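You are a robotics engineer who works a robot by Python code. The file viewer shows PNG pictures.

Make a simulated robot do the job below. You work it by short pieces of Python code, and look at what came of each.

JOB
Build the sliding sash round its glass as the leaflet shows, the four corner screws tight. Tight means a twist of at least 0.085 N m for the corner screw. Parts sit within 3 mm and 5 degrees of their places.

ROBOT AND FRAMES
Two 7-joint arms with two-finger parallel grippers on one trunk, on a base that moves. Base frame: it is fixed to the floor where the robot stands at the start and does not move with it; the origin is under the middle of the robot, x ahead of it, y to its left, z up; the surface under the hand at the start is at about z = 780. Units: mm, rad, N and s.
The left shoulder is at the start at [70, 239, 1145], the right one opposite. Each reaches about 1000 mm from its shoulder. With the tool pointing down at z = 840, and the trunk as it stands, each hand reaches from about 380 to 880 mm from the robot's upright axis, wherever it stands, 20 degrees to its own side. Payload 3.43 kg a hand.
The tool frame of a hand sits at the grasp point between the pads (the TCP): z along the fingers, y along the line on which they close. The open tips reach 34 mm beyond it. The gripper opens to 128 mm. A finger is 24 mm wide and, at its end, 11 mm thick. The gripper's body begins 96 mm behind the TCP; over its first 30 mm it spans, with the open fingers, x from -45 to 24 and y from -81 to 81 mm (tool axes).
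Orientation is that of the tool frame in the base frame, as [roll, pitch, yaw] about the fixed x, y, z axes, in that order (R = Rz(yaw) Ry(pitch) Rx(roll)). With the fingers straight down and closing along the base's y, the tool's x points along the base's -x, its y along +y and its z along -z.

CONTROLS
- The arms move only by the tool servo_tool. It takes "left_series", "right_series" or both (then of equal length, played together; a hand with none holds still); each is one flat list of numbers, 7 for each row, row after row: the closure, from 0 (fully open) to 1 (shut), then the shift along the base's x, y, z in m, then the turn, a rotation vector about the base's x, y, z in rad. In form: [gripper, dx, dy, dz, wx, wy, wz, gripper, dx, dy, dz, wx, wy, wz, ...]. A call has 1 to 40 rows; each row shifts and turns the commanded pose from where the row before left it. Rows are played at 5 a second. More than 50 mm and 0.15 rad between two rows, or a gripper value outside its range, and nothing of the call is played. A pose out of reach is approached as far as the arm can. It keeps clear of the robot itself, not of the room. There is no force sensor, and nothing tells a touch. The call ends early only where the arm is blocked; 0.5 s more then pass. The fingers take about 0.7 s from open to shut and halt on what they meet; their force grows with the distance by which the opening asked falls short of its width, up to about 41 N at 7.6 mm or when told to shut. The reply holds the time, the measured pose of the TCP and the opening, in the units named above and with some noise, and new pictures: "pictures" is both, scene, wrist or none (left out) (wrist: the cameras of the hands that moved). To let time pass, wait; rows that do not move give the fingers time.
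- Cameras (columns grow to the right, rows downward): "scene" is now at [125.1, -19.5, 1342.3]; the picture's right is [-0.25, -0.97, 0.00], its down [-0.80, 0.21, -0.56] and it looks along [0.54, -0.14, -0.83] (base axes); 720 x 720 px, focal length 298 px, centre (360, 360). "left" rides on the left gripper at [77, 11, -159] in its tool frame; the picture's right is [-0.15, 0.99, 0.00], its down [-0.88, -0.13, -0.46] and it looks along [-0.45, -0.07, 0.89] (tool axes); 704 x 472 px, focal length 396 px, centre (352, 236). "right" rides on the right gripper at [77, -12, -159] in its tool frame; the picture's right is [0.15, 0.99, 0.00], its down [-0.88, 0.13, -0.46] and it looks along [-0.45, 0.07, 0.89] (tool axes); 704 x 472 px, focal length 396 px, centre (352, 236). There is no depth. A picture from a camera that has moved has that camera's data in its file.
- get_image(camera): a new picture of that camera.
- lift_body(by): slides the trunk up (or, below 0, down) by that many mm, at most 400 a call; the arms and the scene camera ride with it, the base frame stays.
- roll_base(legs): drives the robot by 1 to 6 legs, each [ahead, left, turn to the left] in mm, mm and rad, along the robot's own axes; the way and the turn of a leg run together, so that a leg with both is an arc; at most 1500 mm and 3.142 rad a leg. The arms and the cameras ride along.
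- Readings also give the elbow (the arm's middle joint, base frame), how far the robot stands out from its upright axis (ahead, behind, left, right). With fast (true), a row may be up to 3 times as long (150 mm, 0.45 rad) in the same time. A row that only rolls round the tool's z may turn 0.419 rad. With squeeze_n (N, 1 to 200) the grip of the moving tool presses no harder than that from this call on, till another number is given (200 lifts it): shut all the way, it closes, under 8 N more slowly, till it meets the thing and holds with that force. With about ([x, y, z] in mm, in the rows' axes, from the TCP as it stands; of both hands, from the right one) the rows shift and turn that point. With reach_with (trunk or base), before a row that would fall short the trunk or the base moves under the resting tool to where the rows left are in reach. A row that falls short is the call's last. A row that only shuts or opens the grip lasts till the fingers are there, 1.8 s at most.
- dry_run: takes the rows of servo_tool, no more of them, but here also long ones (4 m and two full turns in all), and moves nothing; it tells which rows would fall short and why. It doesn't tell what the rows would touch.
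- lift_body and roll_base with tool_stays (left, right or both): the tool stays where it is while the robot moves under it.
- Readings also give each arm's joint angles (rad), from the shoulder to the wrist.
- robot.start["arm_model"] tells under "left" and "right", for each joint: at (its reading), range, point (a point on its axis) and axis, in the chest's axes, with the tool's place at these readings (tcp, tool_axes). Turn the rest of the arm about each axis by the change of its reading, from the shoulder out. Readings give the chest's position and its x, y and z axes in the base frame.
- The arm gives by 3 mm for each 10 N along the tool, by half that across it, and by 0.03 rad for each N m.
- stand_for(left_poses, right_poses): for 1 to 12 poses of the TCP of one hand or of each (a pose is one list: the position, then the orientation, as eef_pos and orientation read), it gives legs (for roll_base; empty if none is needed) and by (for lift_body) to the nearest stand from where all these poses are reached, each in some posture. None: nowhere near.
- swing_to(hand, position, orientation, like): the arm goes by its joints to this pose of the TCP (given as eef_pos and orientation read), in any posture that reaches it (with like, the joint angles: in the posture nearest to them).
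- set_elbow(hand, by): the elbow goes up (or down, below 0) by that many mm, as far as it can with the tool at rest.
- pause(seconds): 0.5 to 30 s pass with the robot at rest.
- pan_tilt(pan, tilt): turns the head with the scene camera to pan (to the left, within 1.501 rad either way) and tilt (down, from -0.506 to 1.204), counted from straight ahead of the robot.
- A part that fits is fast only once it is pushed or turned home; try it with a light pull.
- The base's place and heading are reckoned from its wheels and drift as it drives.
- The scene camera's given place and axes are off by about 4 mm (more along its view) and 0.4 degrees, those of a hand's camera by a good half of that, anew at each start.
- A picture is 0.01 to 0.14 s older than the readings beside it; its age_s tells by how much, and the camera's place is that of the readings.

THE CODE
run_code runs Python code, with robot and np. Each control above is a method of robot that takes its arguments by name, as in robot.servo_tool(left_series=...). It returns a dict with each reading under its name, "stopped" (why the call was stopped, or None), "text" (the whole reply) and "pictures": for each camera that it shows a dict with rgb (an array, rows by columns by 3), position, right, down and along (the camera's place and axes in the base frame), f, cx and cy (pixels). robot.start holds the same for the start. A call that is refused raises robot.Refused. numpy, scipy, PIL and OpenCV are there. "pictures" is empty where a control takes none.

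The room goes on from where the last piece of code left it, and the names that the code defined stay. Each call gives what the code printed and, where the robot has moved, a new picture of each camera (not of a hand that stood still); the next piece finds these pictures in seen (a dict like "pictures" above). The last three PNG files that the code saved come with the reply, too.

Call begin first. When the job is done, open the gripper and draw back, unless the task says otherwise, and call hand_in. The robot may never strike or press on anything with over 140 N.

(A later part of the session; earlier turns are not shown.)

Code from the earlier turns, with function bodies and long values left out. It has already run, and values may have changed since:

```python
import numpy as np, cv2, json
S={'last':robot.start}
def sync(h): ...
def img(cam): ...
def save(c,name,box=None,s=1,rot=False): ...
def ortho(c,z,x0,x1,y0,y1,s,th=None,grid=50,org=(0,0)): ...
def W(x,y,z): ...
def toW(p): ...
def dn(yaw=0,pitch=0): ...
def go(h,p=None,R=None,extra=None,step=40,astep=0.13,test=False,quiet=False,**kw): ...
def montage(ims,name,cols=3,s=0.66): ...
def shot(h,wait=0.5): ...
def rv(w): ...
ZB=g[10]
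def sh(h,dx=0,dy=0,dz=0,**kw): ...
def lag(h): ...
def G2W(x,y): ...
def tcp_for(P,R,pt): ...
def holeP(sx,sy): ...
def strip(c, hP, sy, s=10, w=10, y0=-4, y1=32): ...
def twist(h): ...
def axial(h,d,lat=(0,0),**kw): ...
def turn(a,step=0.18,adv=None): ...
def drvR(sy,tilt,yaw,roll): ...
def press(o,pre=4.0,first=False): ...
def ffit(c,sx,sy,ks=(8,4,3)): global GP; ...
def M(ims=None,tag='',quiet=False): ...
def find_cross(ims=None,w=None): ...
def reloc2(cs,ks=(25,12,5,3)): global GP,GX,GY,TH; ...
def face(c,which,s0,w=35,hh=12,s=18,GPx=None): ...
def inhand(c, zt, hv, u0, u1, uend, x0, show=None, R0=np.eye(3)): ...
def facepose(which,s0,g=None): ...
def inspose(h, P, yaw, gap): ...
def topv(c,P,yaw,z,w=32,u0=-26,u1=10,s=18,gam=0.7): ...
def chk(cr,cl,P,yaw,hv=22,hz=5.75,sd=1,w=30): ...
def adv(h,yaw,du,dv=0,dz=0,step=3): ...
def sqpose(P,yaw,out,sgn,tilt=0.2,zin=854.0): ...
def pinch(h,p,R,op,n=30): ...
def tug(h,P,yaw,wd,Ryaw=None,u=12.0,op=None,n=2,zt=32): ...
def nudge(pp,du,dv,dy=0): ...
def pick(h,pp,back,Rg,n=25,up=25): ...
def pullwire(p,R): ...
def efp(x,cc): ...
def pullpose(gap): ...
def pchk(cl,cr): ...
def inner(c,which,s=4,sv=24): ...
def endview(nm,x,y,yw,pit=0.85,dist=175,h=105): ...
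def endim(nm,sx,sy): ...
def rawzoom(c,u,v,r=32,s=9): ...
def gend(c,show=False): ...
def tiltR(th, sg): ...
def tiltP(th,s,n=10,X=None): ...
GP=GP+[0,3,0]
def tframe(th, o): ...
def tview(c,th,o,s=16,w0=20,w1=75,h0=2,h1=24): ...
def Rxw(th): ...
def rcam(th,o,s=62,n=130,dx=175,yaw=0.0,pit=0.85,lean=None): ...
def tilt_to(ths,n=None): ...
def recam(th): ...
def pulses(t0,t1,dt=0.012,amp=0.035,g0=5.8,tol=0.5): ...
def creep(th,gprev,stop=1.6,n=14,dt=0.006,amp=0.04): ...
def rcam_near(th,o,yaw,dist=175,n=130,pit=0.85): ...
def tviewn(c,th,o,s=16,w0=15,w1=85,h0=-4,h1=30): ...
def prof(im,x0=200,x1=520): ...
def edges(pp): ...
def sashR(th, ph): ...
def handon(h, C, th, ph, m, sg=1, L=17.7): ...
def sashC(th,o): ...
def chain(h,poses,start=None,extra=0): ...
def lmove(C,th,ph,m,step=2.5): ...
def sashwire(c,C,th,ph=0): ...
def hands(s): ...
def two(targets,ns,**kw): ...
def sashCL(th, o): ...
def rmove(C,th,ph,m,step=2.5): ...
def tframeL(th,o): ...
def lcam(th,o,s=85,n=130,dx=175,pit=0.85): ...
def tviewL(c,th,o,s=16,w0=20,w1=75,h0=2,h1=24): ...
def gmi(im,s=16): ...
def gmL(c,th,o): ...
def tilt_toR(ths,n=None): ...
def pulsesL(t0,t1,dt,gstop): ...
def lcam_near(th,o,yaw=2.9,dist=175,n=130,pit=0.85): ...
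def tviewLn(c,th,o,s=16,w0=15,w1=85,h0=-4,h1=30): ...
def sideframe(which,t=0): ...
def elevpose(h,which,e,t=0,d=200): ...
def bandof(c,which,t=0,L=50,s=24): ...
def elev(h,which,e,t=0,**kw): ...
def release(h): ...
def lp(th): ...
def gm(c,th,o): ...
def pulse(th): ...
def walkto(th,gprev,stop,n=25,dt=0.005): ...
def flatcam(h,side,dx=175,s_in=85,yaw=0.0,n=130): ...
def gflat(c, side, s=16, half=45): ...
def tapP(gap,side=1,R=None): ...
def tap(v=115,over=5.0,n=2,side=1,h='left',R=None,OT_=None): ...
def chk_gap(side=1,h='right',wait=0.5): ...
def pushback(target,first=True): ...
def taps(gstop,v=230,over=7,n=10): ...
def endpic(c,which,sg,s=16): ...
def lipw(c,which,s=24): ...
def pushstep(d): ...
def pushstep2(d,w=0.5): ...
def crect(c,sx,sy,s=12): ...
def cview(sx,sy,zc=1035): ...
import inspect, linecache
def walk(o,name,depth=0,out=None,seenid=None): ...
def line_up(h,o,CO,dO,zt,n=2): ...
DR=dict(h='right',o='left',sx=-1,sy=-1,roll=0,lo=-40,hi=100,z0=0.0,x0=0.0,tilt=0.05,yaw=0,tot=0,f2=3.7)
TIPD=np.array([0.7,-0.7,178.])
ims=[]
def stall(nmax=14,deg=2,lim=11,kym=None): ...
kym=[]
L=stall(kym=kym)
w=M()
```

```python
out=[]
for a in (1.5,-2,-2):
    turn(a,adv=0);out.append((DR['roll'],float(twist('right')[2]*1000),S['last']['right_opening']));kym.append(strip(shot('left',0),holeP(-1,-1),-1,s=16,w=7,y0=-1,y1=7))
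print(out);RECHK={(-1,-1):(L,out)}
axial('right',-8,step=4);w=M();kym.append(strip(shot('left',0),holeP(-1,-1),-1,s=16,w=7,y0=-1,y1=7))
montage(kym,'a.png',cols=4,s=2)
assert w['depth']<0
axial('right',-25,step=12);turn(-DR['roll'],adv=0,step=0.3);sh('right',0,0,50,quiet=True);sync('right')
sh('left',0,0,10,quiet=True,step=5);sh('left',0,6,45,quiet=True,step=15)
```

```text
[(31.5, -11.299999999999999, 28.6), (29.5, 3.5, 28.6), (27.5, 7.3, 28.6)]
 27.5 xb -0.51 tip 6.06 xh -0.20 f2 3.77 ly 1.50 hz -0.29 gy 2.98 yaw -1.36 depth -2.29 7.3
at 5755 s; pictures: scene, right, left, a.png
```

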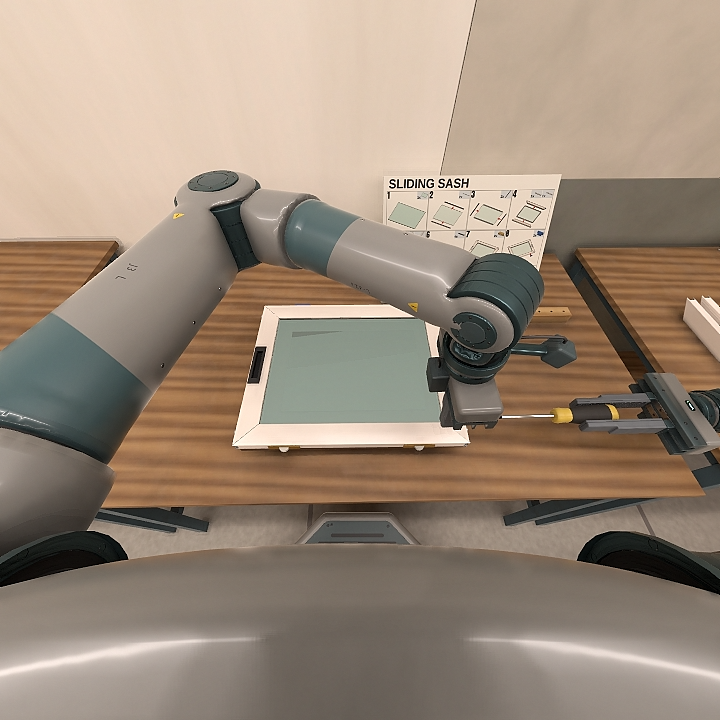

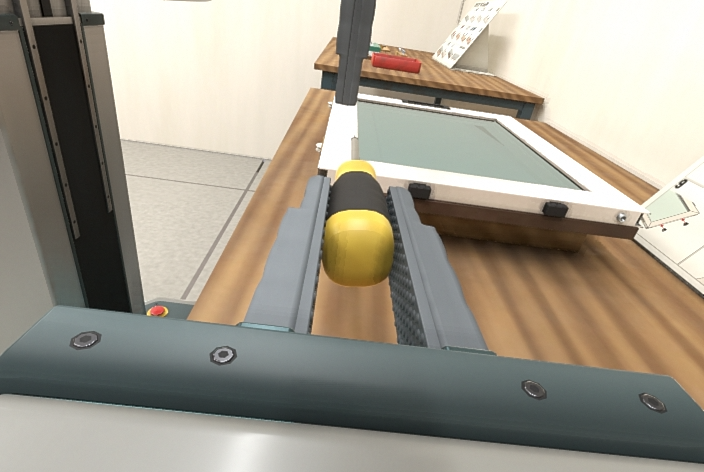

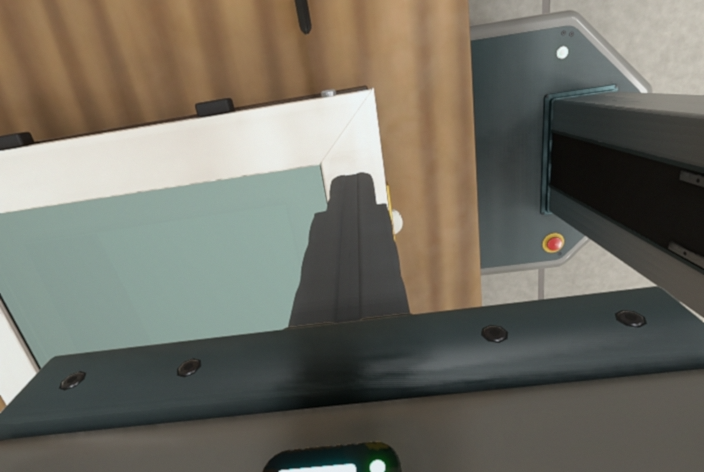

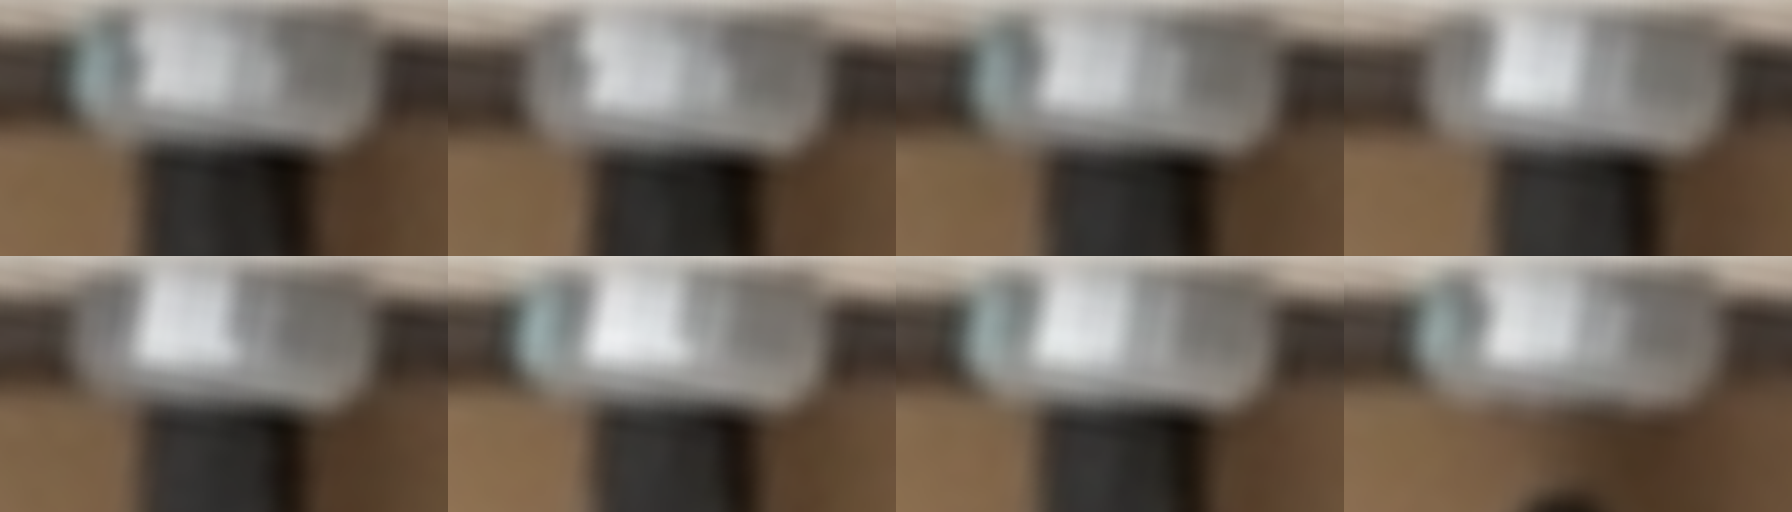

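```python
bs=[];sc=[];rs=[]
for i in range(6):
    bs.append(shot('left',0.5));sc.append(img('scene'));rs.append(shot('right',0))
montage([s_['rgb'][290:465,220:490] for s_ in sc],'a.png',cols=3,s=2)
g=[cv2.cvtColor(c['rgb'],cv2.COLOR_RGB2GRAY).astype(float) for c in bs];g=[x/x[20:60,100:250].mean()*100 for x in g]
g2=[cv2.cvtColor(c['rgb'],cv2.COLOR_RGB2GRAY).astype(float) for c in rs];g2=[x/x[260:300,480:600].mean()*100 for x in g2]
save(np.vstack([np.clip(np.std(g,0)*6,0,255).astype(np.uint8)[:330],np.clip(np.std(g2,0)*6,0,255).astype(np.uint8)[:330]]),'b.png',s=2)
for c in bs: ffit(c,-1,-1);print(GP)
```

```text
[438.214   -8.8286  -0.0012]
[438.214   -8.8348  -0.0012]
[438.214   -8.8333  -0.0012]
[438.214   -8.8085  -0.0011]
[438.214   -8.8074  -0.0012]
[438.214   -8.8162  -0.0011]
at 5758 s; pictures: scene, a.png, b.png
```

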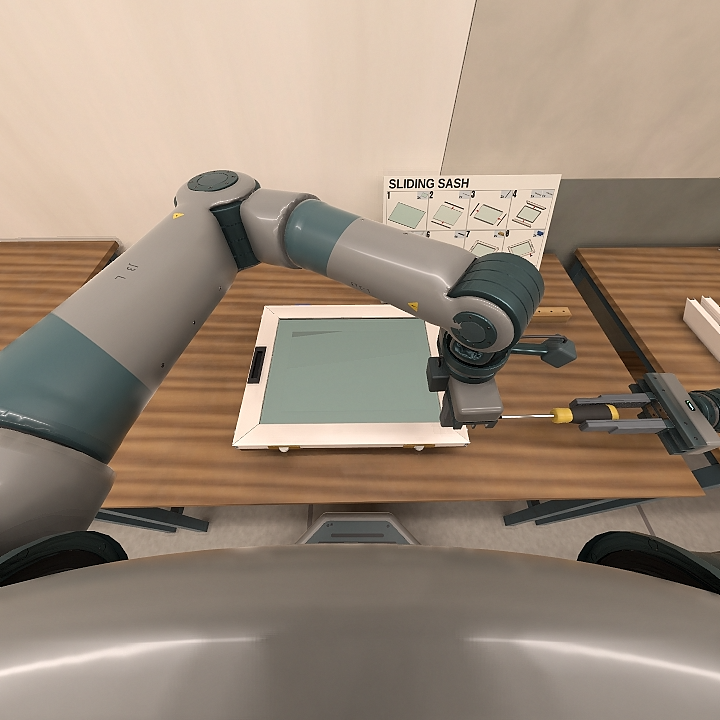

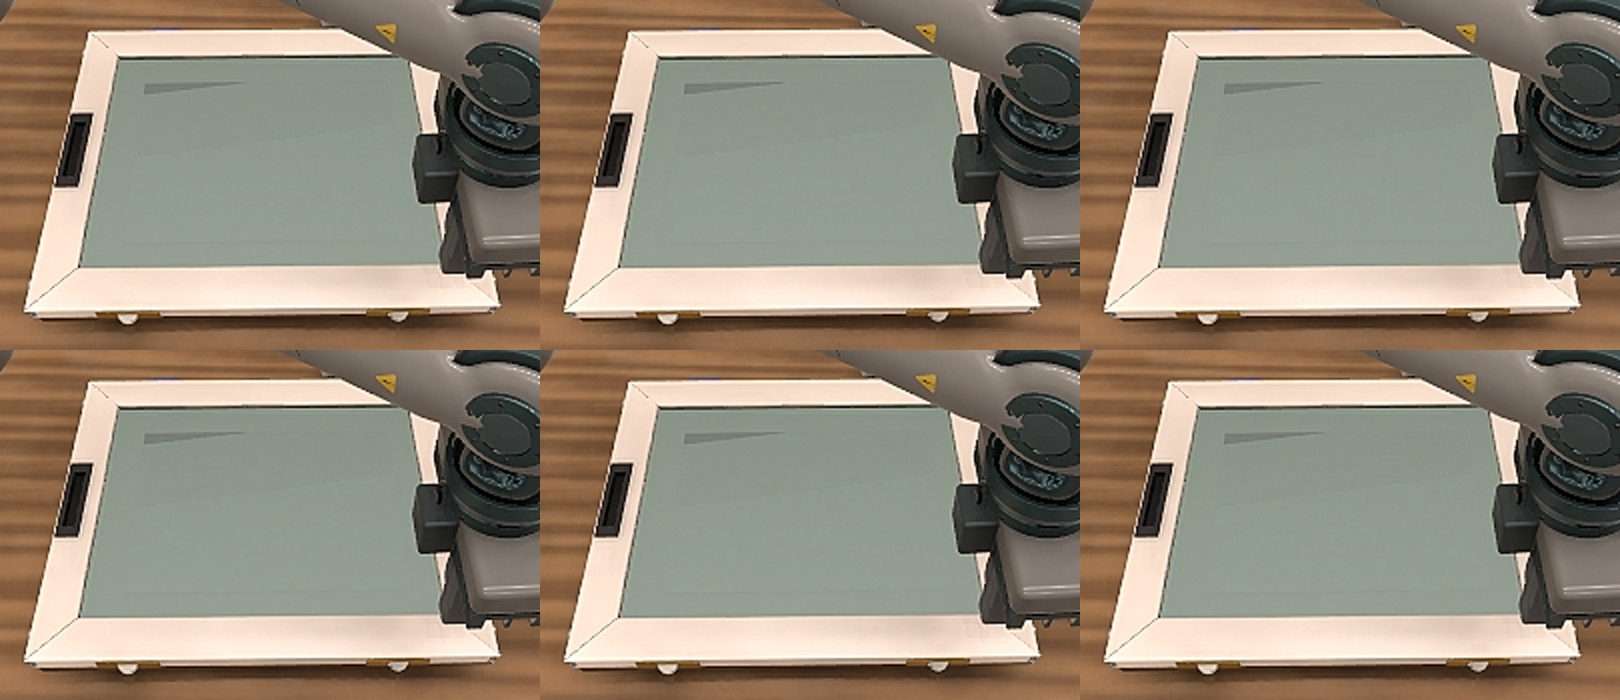

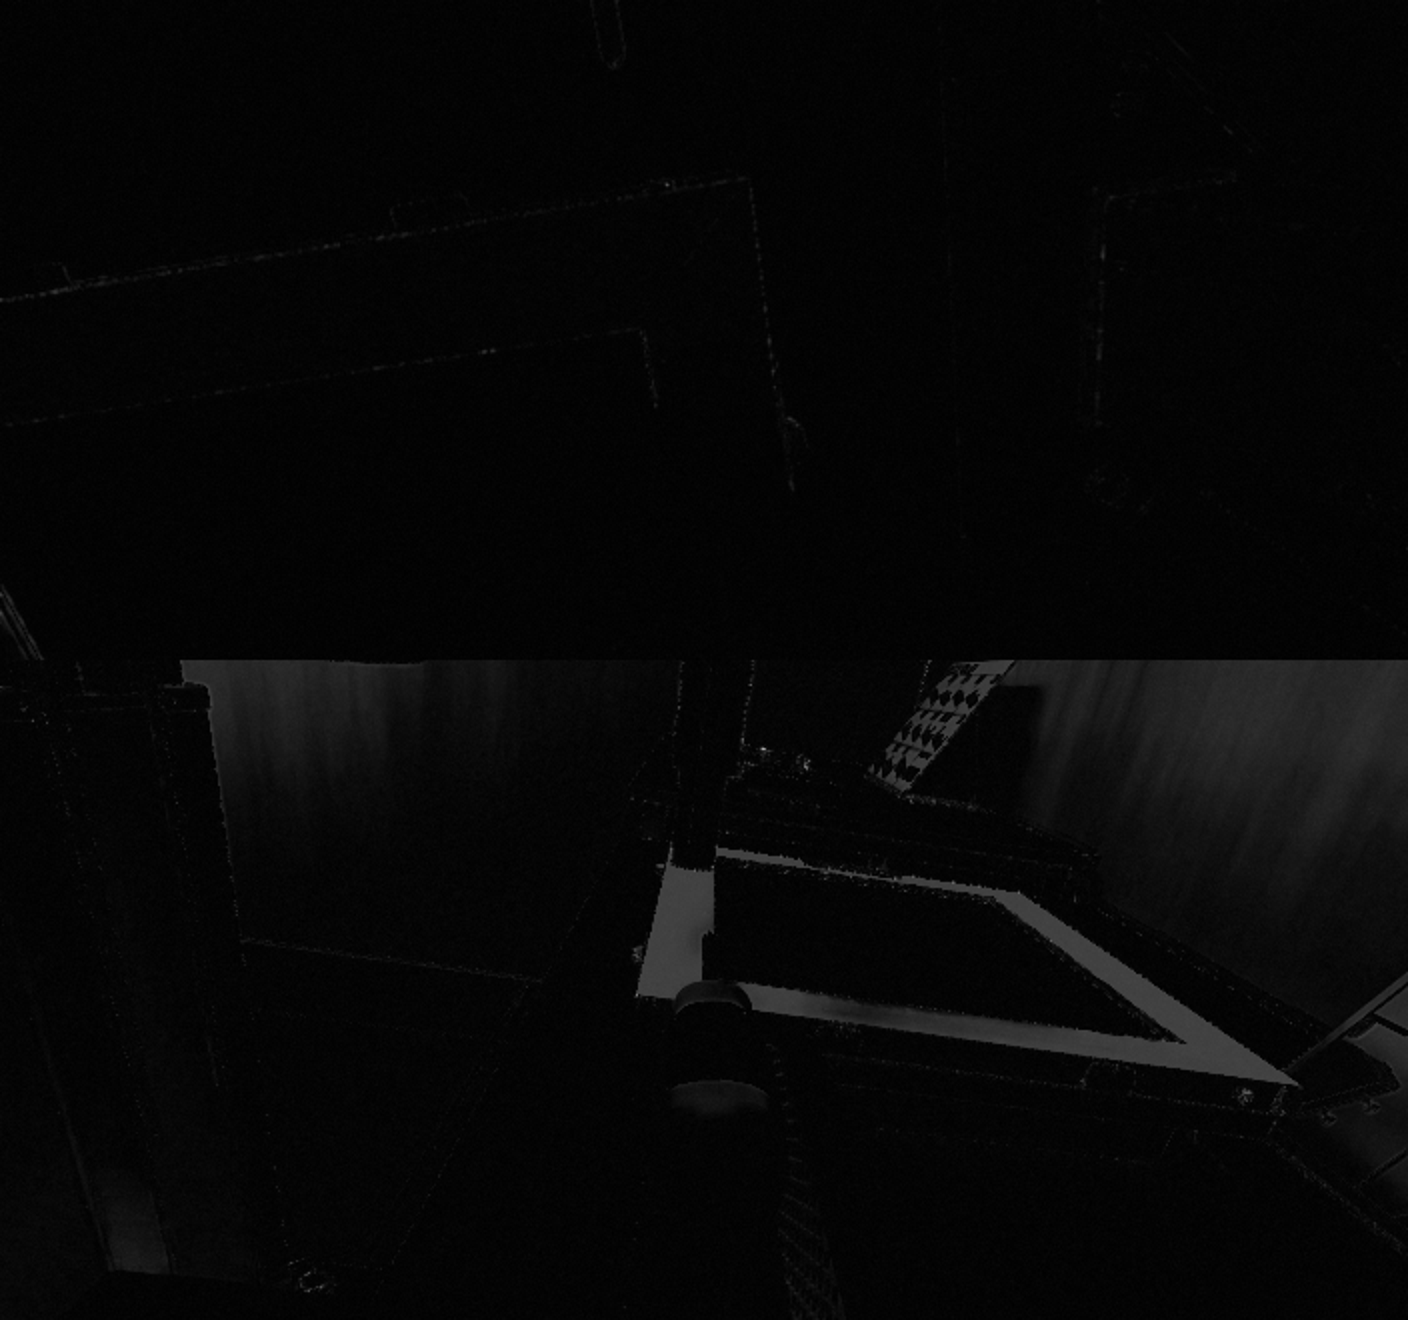

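```python
GP=np.array([439.5,-10.3,-0.0012])
hP=holeP(1,-1);R=drvR(-1,0.065,-0.03,0)
go('right',tcp_for(hP+[-140,-38,60],R,TIPD),R,extra=0);print(toW(S['last']['right_elbow']))
go('right',tcp_for(hP+[0,-35,45],R,TIPD),R,extra=0,step=25);print(toW(S['last']['right_elbow']),toW(S['last']['chest position']))
sync('left')
pp=G2W(153,-166);RW=dn(np.pi/2+GP[2],-0.1)
go('left',W(*pp,ZB+18+34.7+50),RW,extra=0,quiet=True)
go('left',W(*pp,ZB+18+34.7+14),RW,extra=0)
c=shot('left');print(ffit(c,1,-1),GP)
save(ortho(c,ZB+18,530,650,-270,-150,7,grid=10),'a.png')
```

```text
right W [ 433.6 -436.5  920.4] err [-1.9 -0.6  1.1] [-0.002  0.001  0.005] q [ 0.51  1.3  -0.87  1.45 -0.23  1.45 -1.94] t 5759.4
[ 113.9769 -663.8763 1068.4   ]
right W [ 575.  -433.3  904.2] err [-0.4 -0.3 -0.1] [-0.002  0.001  0.005] q [ 0.86  0.94 -0.94  0.91 -0.42  1.67 -1.8 ] t 5761.8
[ 248.467  -590.1407 1011.2   ] [ -27.6032  -16.2589 1172.5   ]
left W [ 592.  -177.8  905. ] err [-0.3 -1.3 -1.2] [-0.003  0.002  0.   ] q [ 1.49 -0.05 -1.52  1.24 -1.64  1.49 -0.27] t 5764.9
True [439.5    -10.7288  -0.0037]
at 5765 s; pictures: scene, right, left, a.png
```

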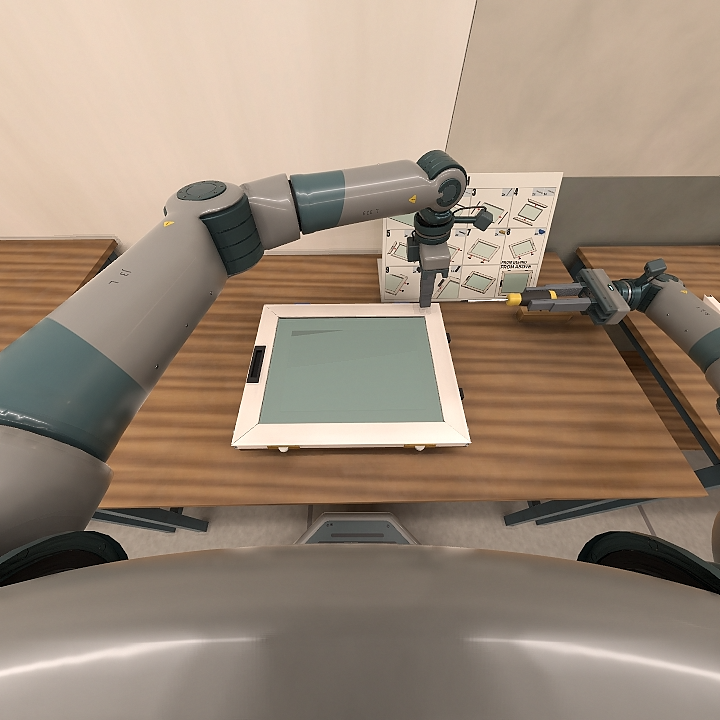

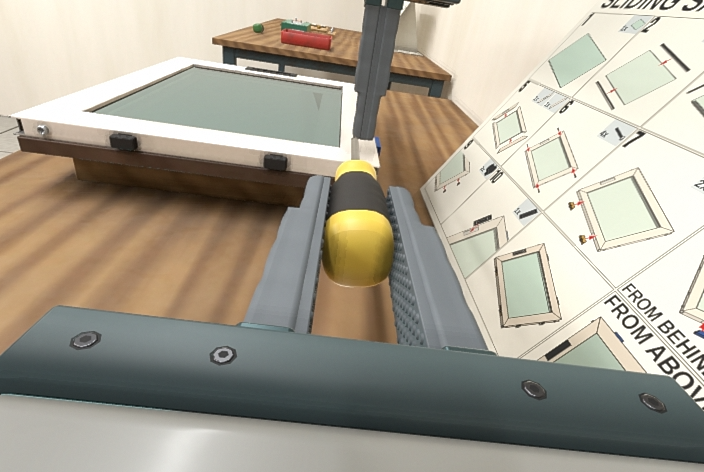

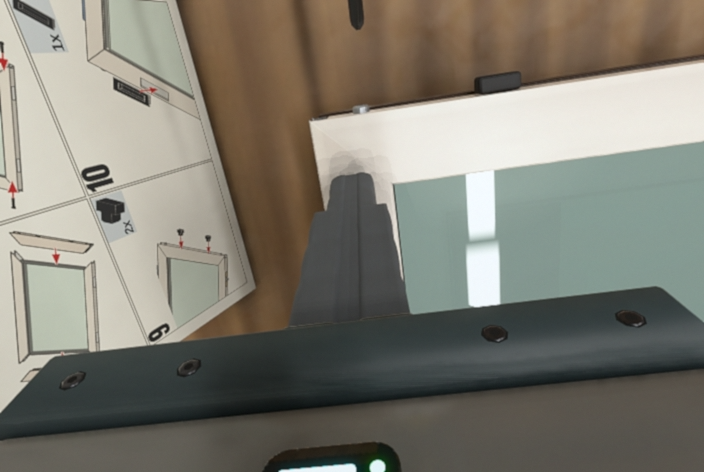

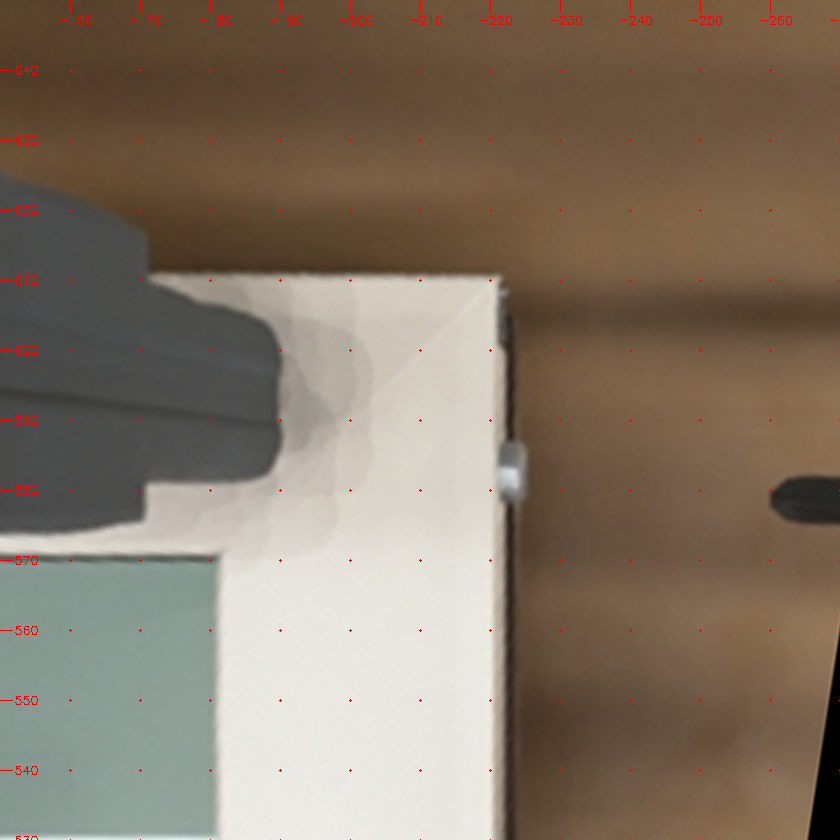

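```python
press('left',pre=4,first=True)
DR=dict(h='right',o='left',sx=1,sy=-1,roll=0,lo=-50,hi=50,z0=0.0,x0=0.0,tilt=0.065,yaw=-0.03,tot=0,f2=3.8)
GP[0]+=2.0
c=shot('left',0);print(ffit(c,1,-1),GP)
hP=holeP(1,-1);R=drvR(-1,0.065,-0.03,0)
go('right',tcp_for(hP+[0,-26,15],R,TIPD),R,extra=0,quiet=True,step=15)
go('right',tcp_for(hP+[0,-15,0.8],R,TIPD),R,extra=0,step=6);print(toW(S['last']['right_elbow']))
ims=[];w=M(ims);turn(-50,adv=0,step=0.2);w=M(ims)
axial('right',-w['depth']-4.0,lat=(0.8*(w['xh']-w['xb']),0.7*(0.0-w['hz'])),step=3);w=M(ims)
axial('right',-w['depth']-1.5,lat=(0.8*(w['xh']-w['xb']),0.7*(0.1-w['hz'])),step=3);w=M(ims)
montage(ims,'a.png',cols=4,s=1.2);print(toW(S['last']['right_elbow']))
```

```text
press off [-0.3 -1.5 -1.3] z [np.float64(894.9), np.float64(893.4)] lag [-0.4 -2.   2.8]
True [441.5    -11.1493  -0.0051]
right W [ 575.4 -417.1  859.7] err [-0.4 -2.8 -0.4] [-0.003  0.001  0.006] q [ 0.82  0.88 -0.94  0.85 -0.45  1.67 -1.87] t 5768.8
[ 254.0363 -576.1767  985.7   ]
 0 xb -0.04 tip 16.81 xh 2.20 f2 3.72 ly 2.70 hz 0.69 gy 2.37 yaw -5.92 depth -13.09 -0.4
 -50 xb -0.93 tip 15.83 xh 0.50 f2 3.77 ly 0.80 hz 1.00 gy 2.31 yaw -5.27 depth -12.06 1.7
 -50 xb 0.26 tip 7.65 xh 0.10 f2 3.71 ly 0.50 hz -0.67 gy 2.31 yaw -5.14 depth -3.94 0.6
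 -50 xb 0.06 tip 5.68 xh 0.00 f2 3.71 ly 1.60 hz -0.11 gy 2.31 yaw -5.17 depth -1.96 -0.3
[ 249.6352 -565.2772  972.9   ]
at 5774 s; pictures: scene, right, left, a.png
```

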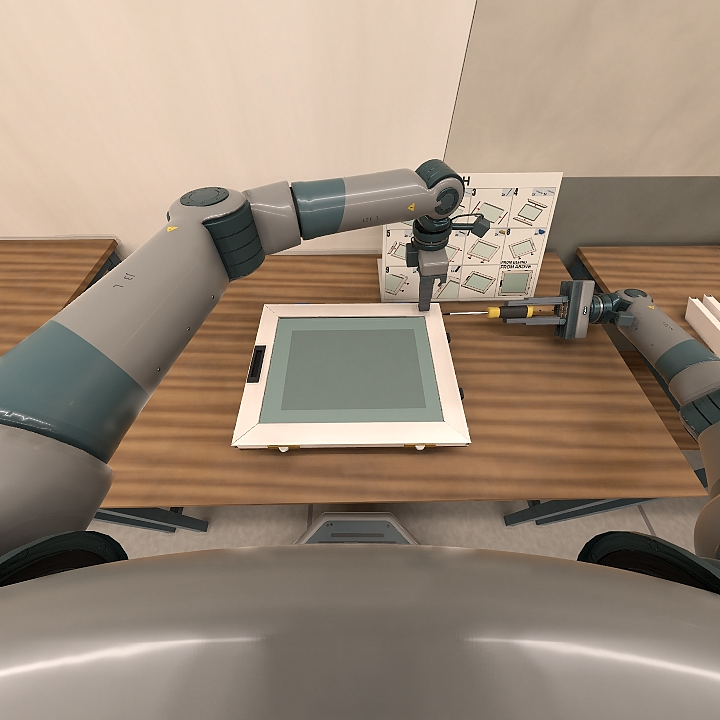

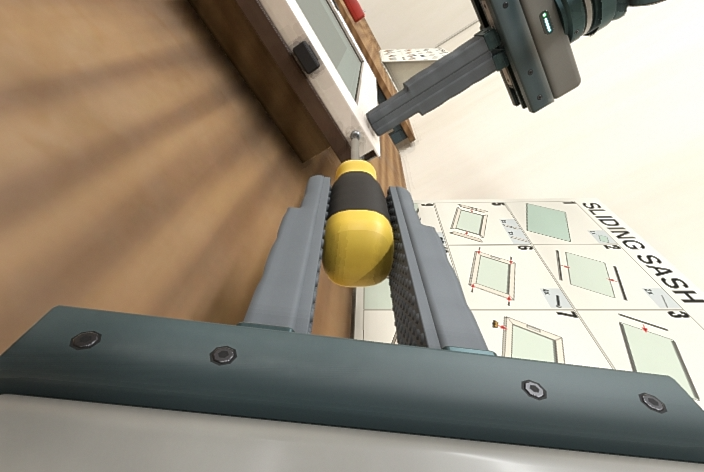

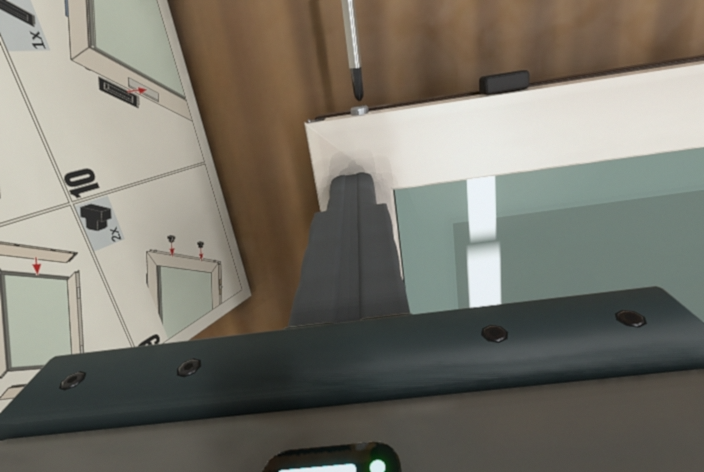

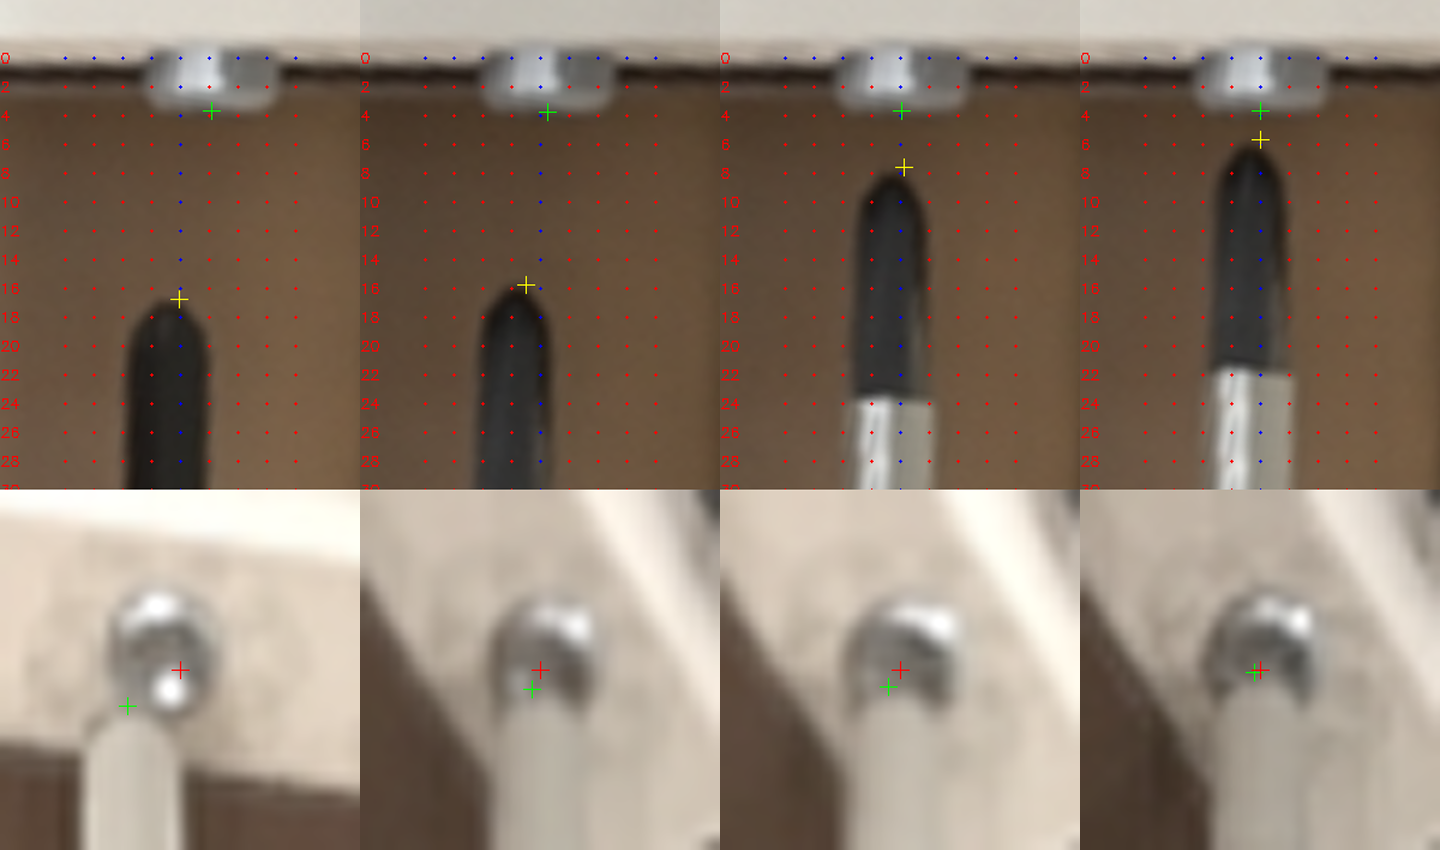

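```python
DR['x0']=0.5
axial('right',0.5,lat=(0.6,0.1));w=M()
def find_cross2(ims,w,push=2.8):
    h=DR['h']
    axial(h,2.6-w['depth']+push,lat=(0.6*(w['xh']-w['xb']+DR['x0']),0),step=2);w=M(ims)
    while w['depth']<=3.2 and DR['roll']+8<=DR['hi']:
        if w['depth']<2.2: axial(h,1.0)
        turn(8,adv=0);w=M(ims)
        if twist(h)[2]*1000<-9: break
    return w
ims=[];w=find_cross2(ims,w);montage(ims[-10:],'a.png',cols=5,s=1)
print(lag('left'),lag('right'),S['last']['right_opening'])
```

```text
-50 xb 1.15 tip 4.73 xh 0.10 f2 3.66 ly -0.20 hz 0.11 gy 2.31 yaw -5.52 depth -1.06 3.7
 -50 xb 0.38 tip 0.78 xh -0.30 f2 3.77 ly 3.40 hz -0.23 gy 2.10 yaw -3.37 depth 2.99 -0.3
 -42 xb 0.49 tip 1.06 xh -0.10 f2 3.78 ly 3.60 hz -0.24 gy 2.12 yaw -3.10 depth 2.73 0.7
 -34 xb 0.68 tip 1.09 xh 0.00 f2 3.79 ly 3.60 hz -0.28 gy 2.05 yaw -3.24 depth 2.70 1.8
 -26 xb 0.68 tip 1.09 xh 0.00 f2 3.72 ly 3.60 hz -0.42 gy 2.05 yaw -3.26 depth 2.63 -2.6
 -18 xb 0.49 tip 1.04 xh -0.10 f2 3.78 ly 3.50 hz -0.57 gy 2.11 yaw -3.00 depth 2.74 1.0
 -10 xb 0.78 tip 1.01 xh 0.10 f2 3.71 ly 3.50 hz -0.59 gy 2.23 yaw -3.18 depth 2.70 1.1
 -2 xb 0.59 tip 1.05 xh 0.00 f2 3.73 ly 3.20 hz -0.22 gy 2.22 yaw -2.85 depth 2.68 -4.5
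 6 xb 0.49 tip 1.08 xh 0.00 f2 3.71 ly 3.20 hz -0.16 gy 2.22 yaw -2.82 depth 2.62 -1.9
 14 xb 0.49 tip 1.05 xh 0.00 f2 3.72 ly 3.30 hz 0.08 gy 2.22 yaw -2.91 depth 2.67 0.8
 22 xb 0.59 tip 1.14 xh 0.00 f2 3.75 ly 3.40 hz 0.14 gy 2.14 yaw -2.82 depth 2.61 1.6
 30 xb 0.59 tip 0.14 xh 0.00 f2 3.71 ly 2.30 hz 0.23 gy 2.15 yaw -3.16 depth 3.56 -3.3
[-0.2 -1.9  2.8] [ 0.3 -2.3  0.4] 28.2
at 5788 s; pictures: scene, right, a.png
```

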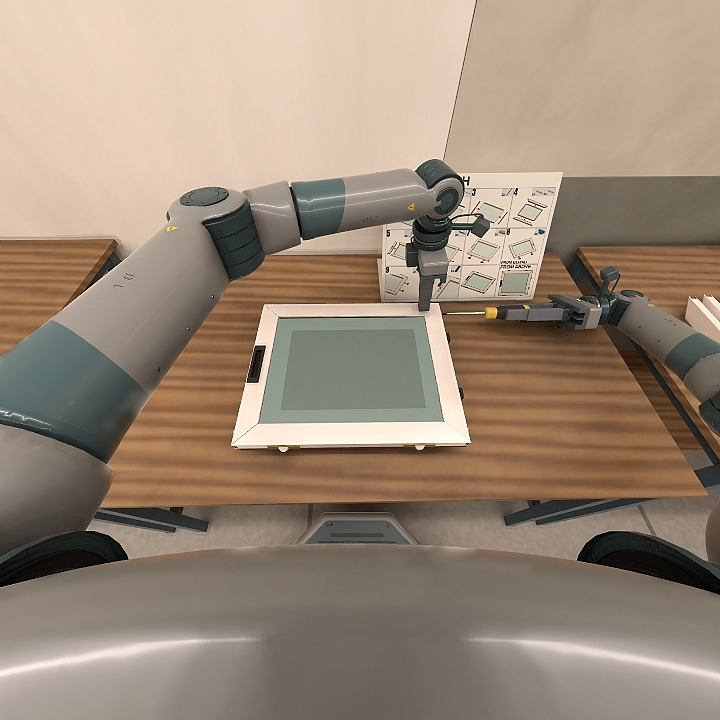

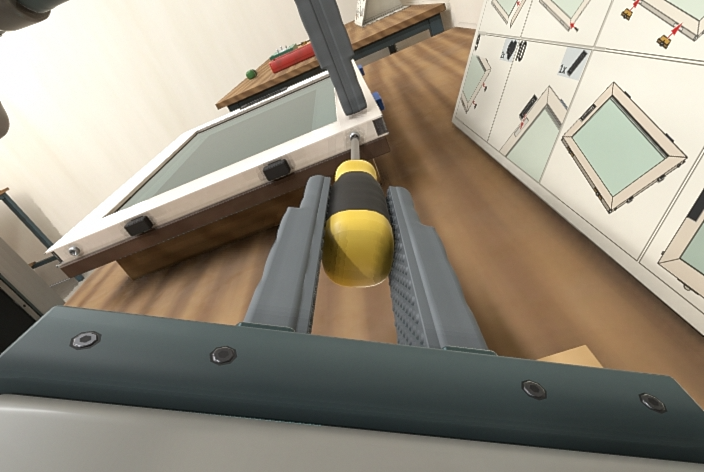

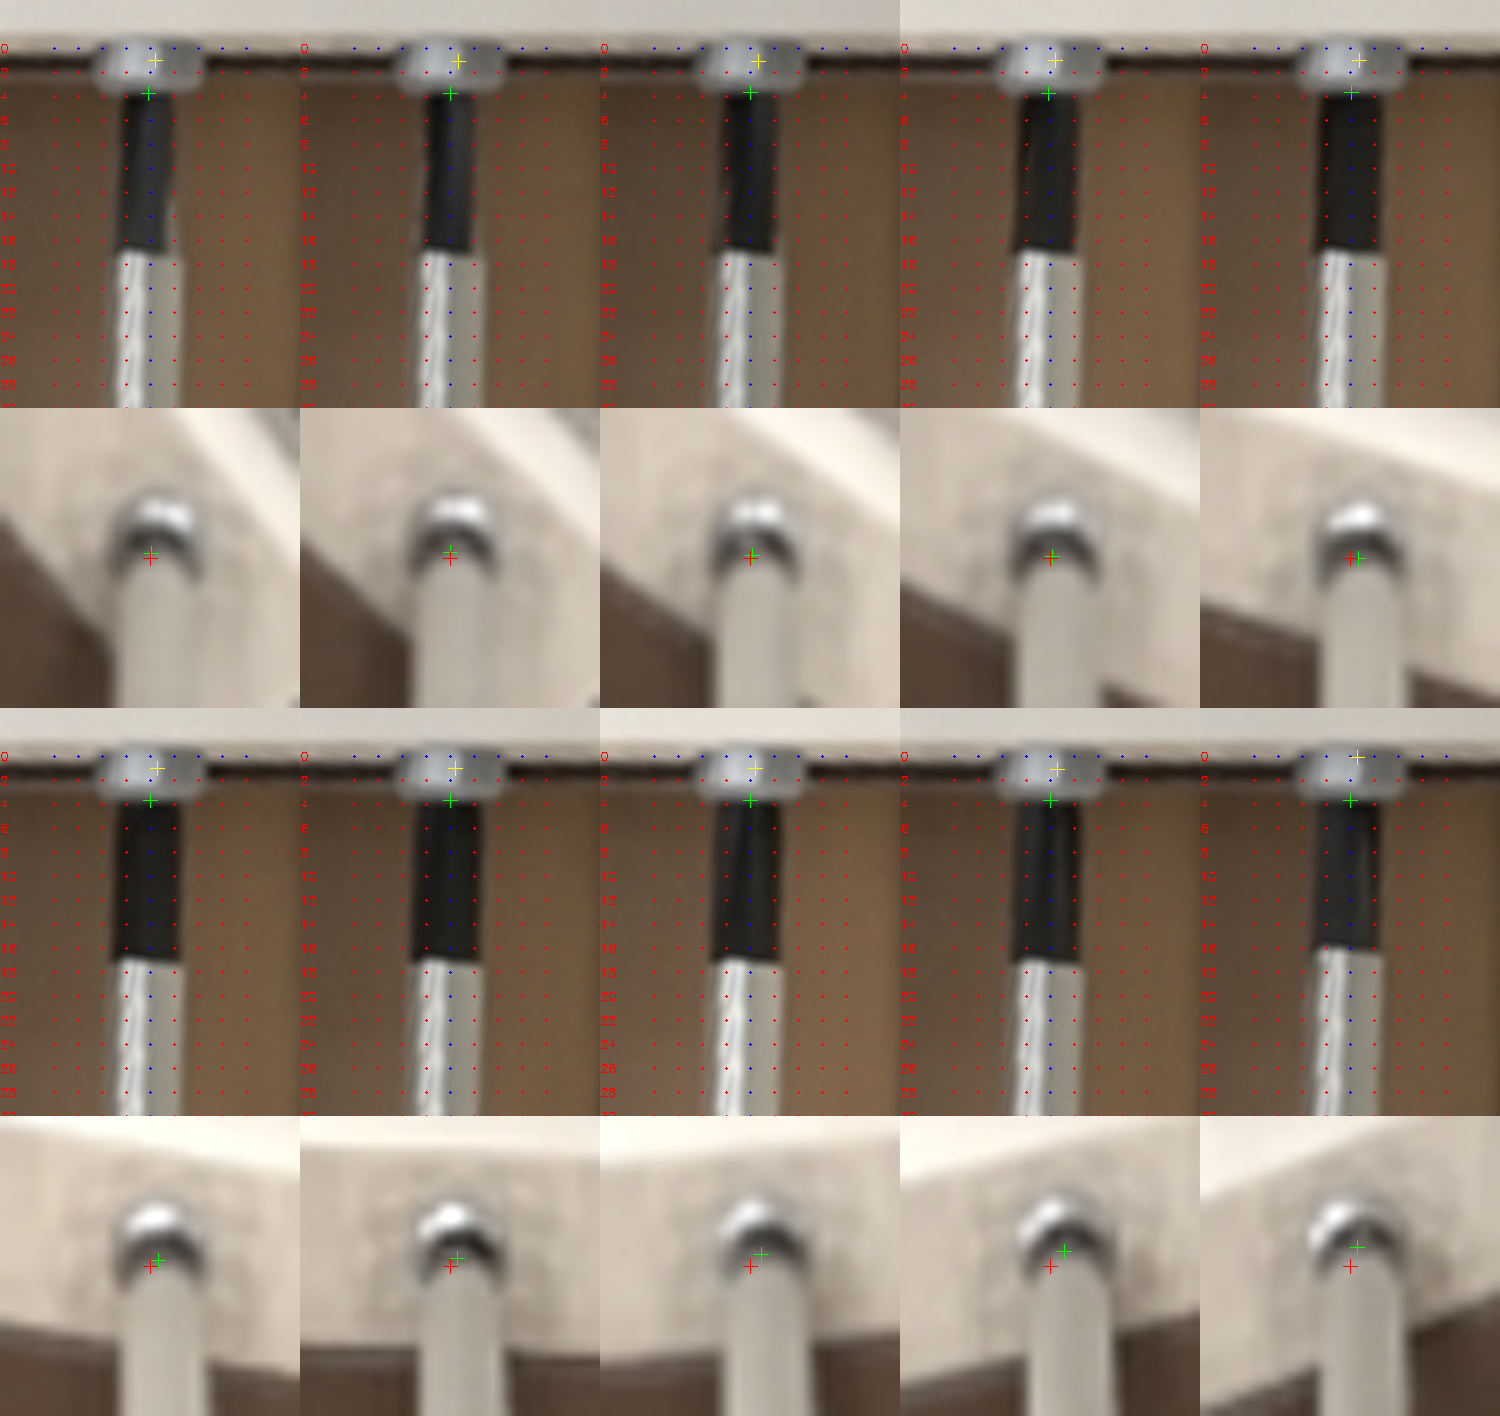

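```python
axial('right',0.9)
kym=[];L=stall(kym=kym,lim=11);w=M();montage(kym,'a.png',cols=5,s=1.5)
```

```text
[(32, -5.3, 28.2), (34, -3.2, 28.2), (36, -6.5, 28.2), (38, -2.5, 28.2), (40, -2.8, 28.2), (42, -10.5, 28.2), (44, -17.6, 28.8)]
 44 xb 0.39 tip 0.12 xh -0.10 f2 3.79 ly 2.80 hz 0.28 gy 2.21 yaw -2.76 depth 3.66 -17.6
at 5793 s; pictures: scene, right, a.png
```

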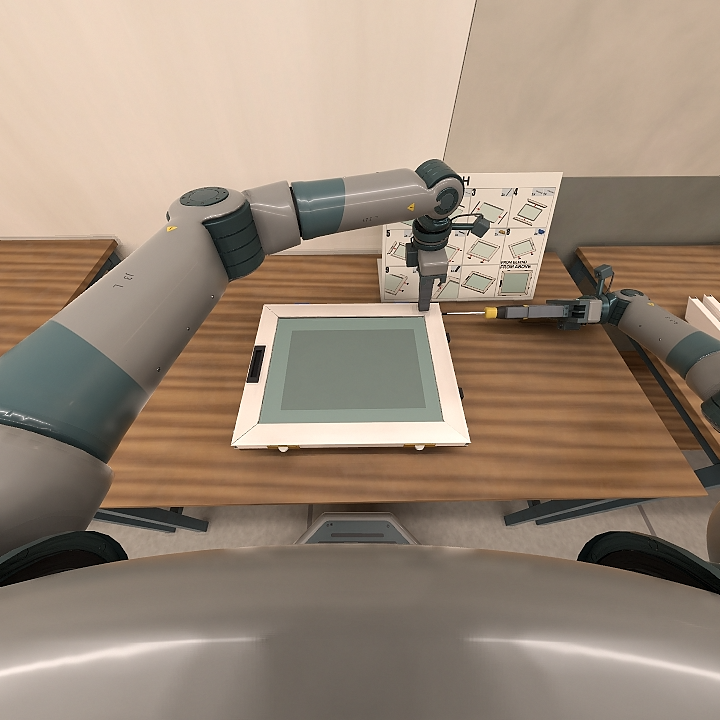

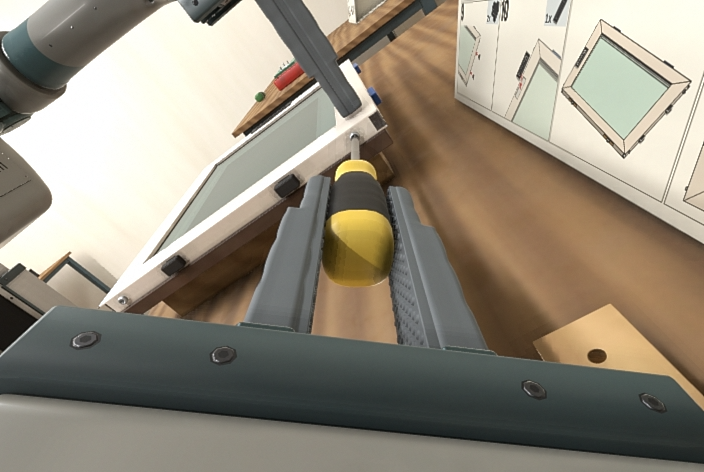

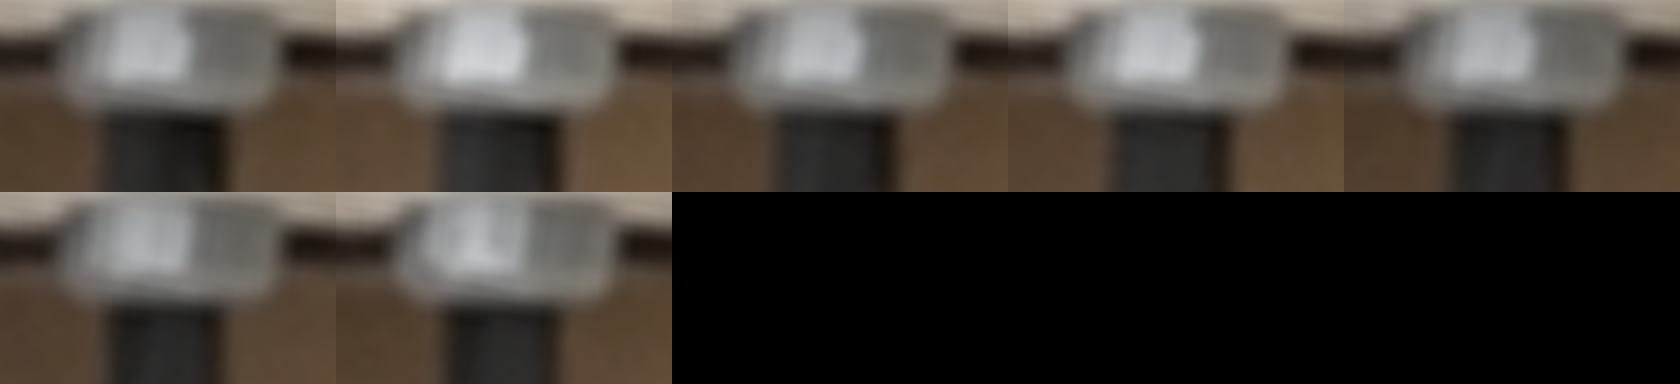

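```python
out=[]
for a in (-2,-2):
    turn(a,adv=0);out.append((DR['roll'],float(twist('right')[2]*1000),S['last']['right_opening']))
print(out);RECHK[1,-1]=(L,out)
axial('right',-8,step=4);w=M();assert w['depth']<0
axial('right',-25,step=12);turn(-DR['roll'],adv=0,step=0.2);sh('right',-20,0,60,quiet=True);sync('right')
sh('left',0,0,10,quiet=True,step=5);sh('left',-10,6,45,quiet=True,step=15);sync('left')
c=shot('left');print(ffit(c,1,-1),GP)
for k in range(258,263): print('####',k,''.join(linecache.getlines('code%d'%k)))
```

```text
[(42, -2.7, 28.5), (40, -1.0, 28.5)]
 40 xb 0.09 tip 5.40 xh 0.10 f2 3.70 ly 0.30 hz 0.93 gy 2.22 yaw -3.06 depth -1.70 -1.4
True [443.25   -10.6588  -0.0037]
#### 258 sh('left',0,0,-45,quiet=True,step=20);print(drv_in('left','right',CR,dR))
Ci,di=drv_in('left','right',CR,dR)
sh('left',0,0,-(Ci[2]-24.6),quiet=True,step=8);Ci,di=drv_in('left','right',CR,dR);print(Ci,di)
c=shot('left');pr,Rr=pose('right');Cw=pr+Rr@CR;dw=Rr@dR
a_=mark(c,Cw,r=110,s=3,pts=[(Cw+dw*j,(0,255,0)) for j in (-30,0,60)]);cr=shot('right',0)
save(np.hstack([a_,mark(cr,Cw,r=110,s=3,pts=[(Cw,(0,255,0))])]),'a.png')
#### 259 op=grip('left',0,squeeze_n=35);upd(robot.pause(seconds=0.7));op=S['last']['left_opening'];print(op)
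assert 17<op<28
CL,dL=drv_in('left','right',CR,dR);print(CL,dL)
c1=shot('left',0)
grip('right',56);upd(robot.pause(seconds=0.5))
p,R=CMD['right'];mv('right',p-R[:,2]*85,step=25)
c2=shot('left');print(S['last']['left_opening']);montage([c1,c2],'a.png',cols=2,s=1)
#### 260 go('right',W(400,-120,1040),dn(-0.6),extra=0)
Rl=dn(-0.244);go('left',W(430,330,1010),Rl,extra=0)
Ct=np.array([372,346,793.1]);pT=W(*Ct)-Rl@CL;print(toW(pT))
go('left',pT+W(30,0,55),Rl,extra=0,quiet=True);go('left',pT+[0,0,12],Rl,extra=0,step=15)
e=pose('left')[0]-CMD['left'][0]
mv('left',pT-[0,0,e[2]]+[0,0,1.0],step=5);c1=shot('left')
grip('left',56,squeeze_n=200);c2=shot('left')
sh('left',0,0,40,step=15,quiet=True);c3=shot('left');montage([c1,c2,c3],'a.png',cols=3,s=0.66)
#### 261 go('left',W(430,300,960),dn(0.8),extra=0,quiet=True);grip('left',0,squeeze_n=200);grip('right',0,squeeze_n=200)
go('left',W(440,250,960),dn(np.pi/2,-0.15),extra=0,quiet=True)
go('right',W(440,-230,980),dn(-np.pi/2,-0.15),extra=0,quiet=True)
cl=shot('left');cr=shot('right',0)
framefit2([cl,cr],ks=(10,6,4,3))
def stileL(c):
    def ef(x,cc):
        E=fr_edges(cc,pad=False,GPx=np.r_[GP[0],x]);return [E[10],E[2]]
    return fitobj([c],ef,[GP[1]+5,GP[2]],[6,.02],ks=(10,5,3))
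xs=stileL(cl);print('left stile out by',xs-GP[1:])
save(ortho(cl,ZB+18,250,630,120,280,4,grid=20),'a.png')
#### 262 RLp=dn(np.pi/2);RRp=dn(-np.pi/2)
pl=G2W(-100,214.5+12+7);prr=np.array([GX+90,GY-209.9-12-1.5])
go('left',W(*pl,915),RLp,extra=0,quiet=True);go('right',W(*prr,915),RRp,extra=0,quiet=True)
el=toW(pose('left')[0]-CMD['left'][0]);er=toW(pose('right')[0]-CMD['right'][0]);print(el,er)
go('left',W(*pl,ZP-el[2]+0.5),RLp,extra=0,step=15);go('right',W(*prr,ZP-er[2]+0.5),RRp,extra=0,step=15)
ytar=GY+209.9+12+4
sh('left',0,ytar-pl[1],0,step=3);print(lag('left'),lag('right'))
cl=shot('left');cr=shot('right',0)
at 5801 s; pictures: scene, right, left
```

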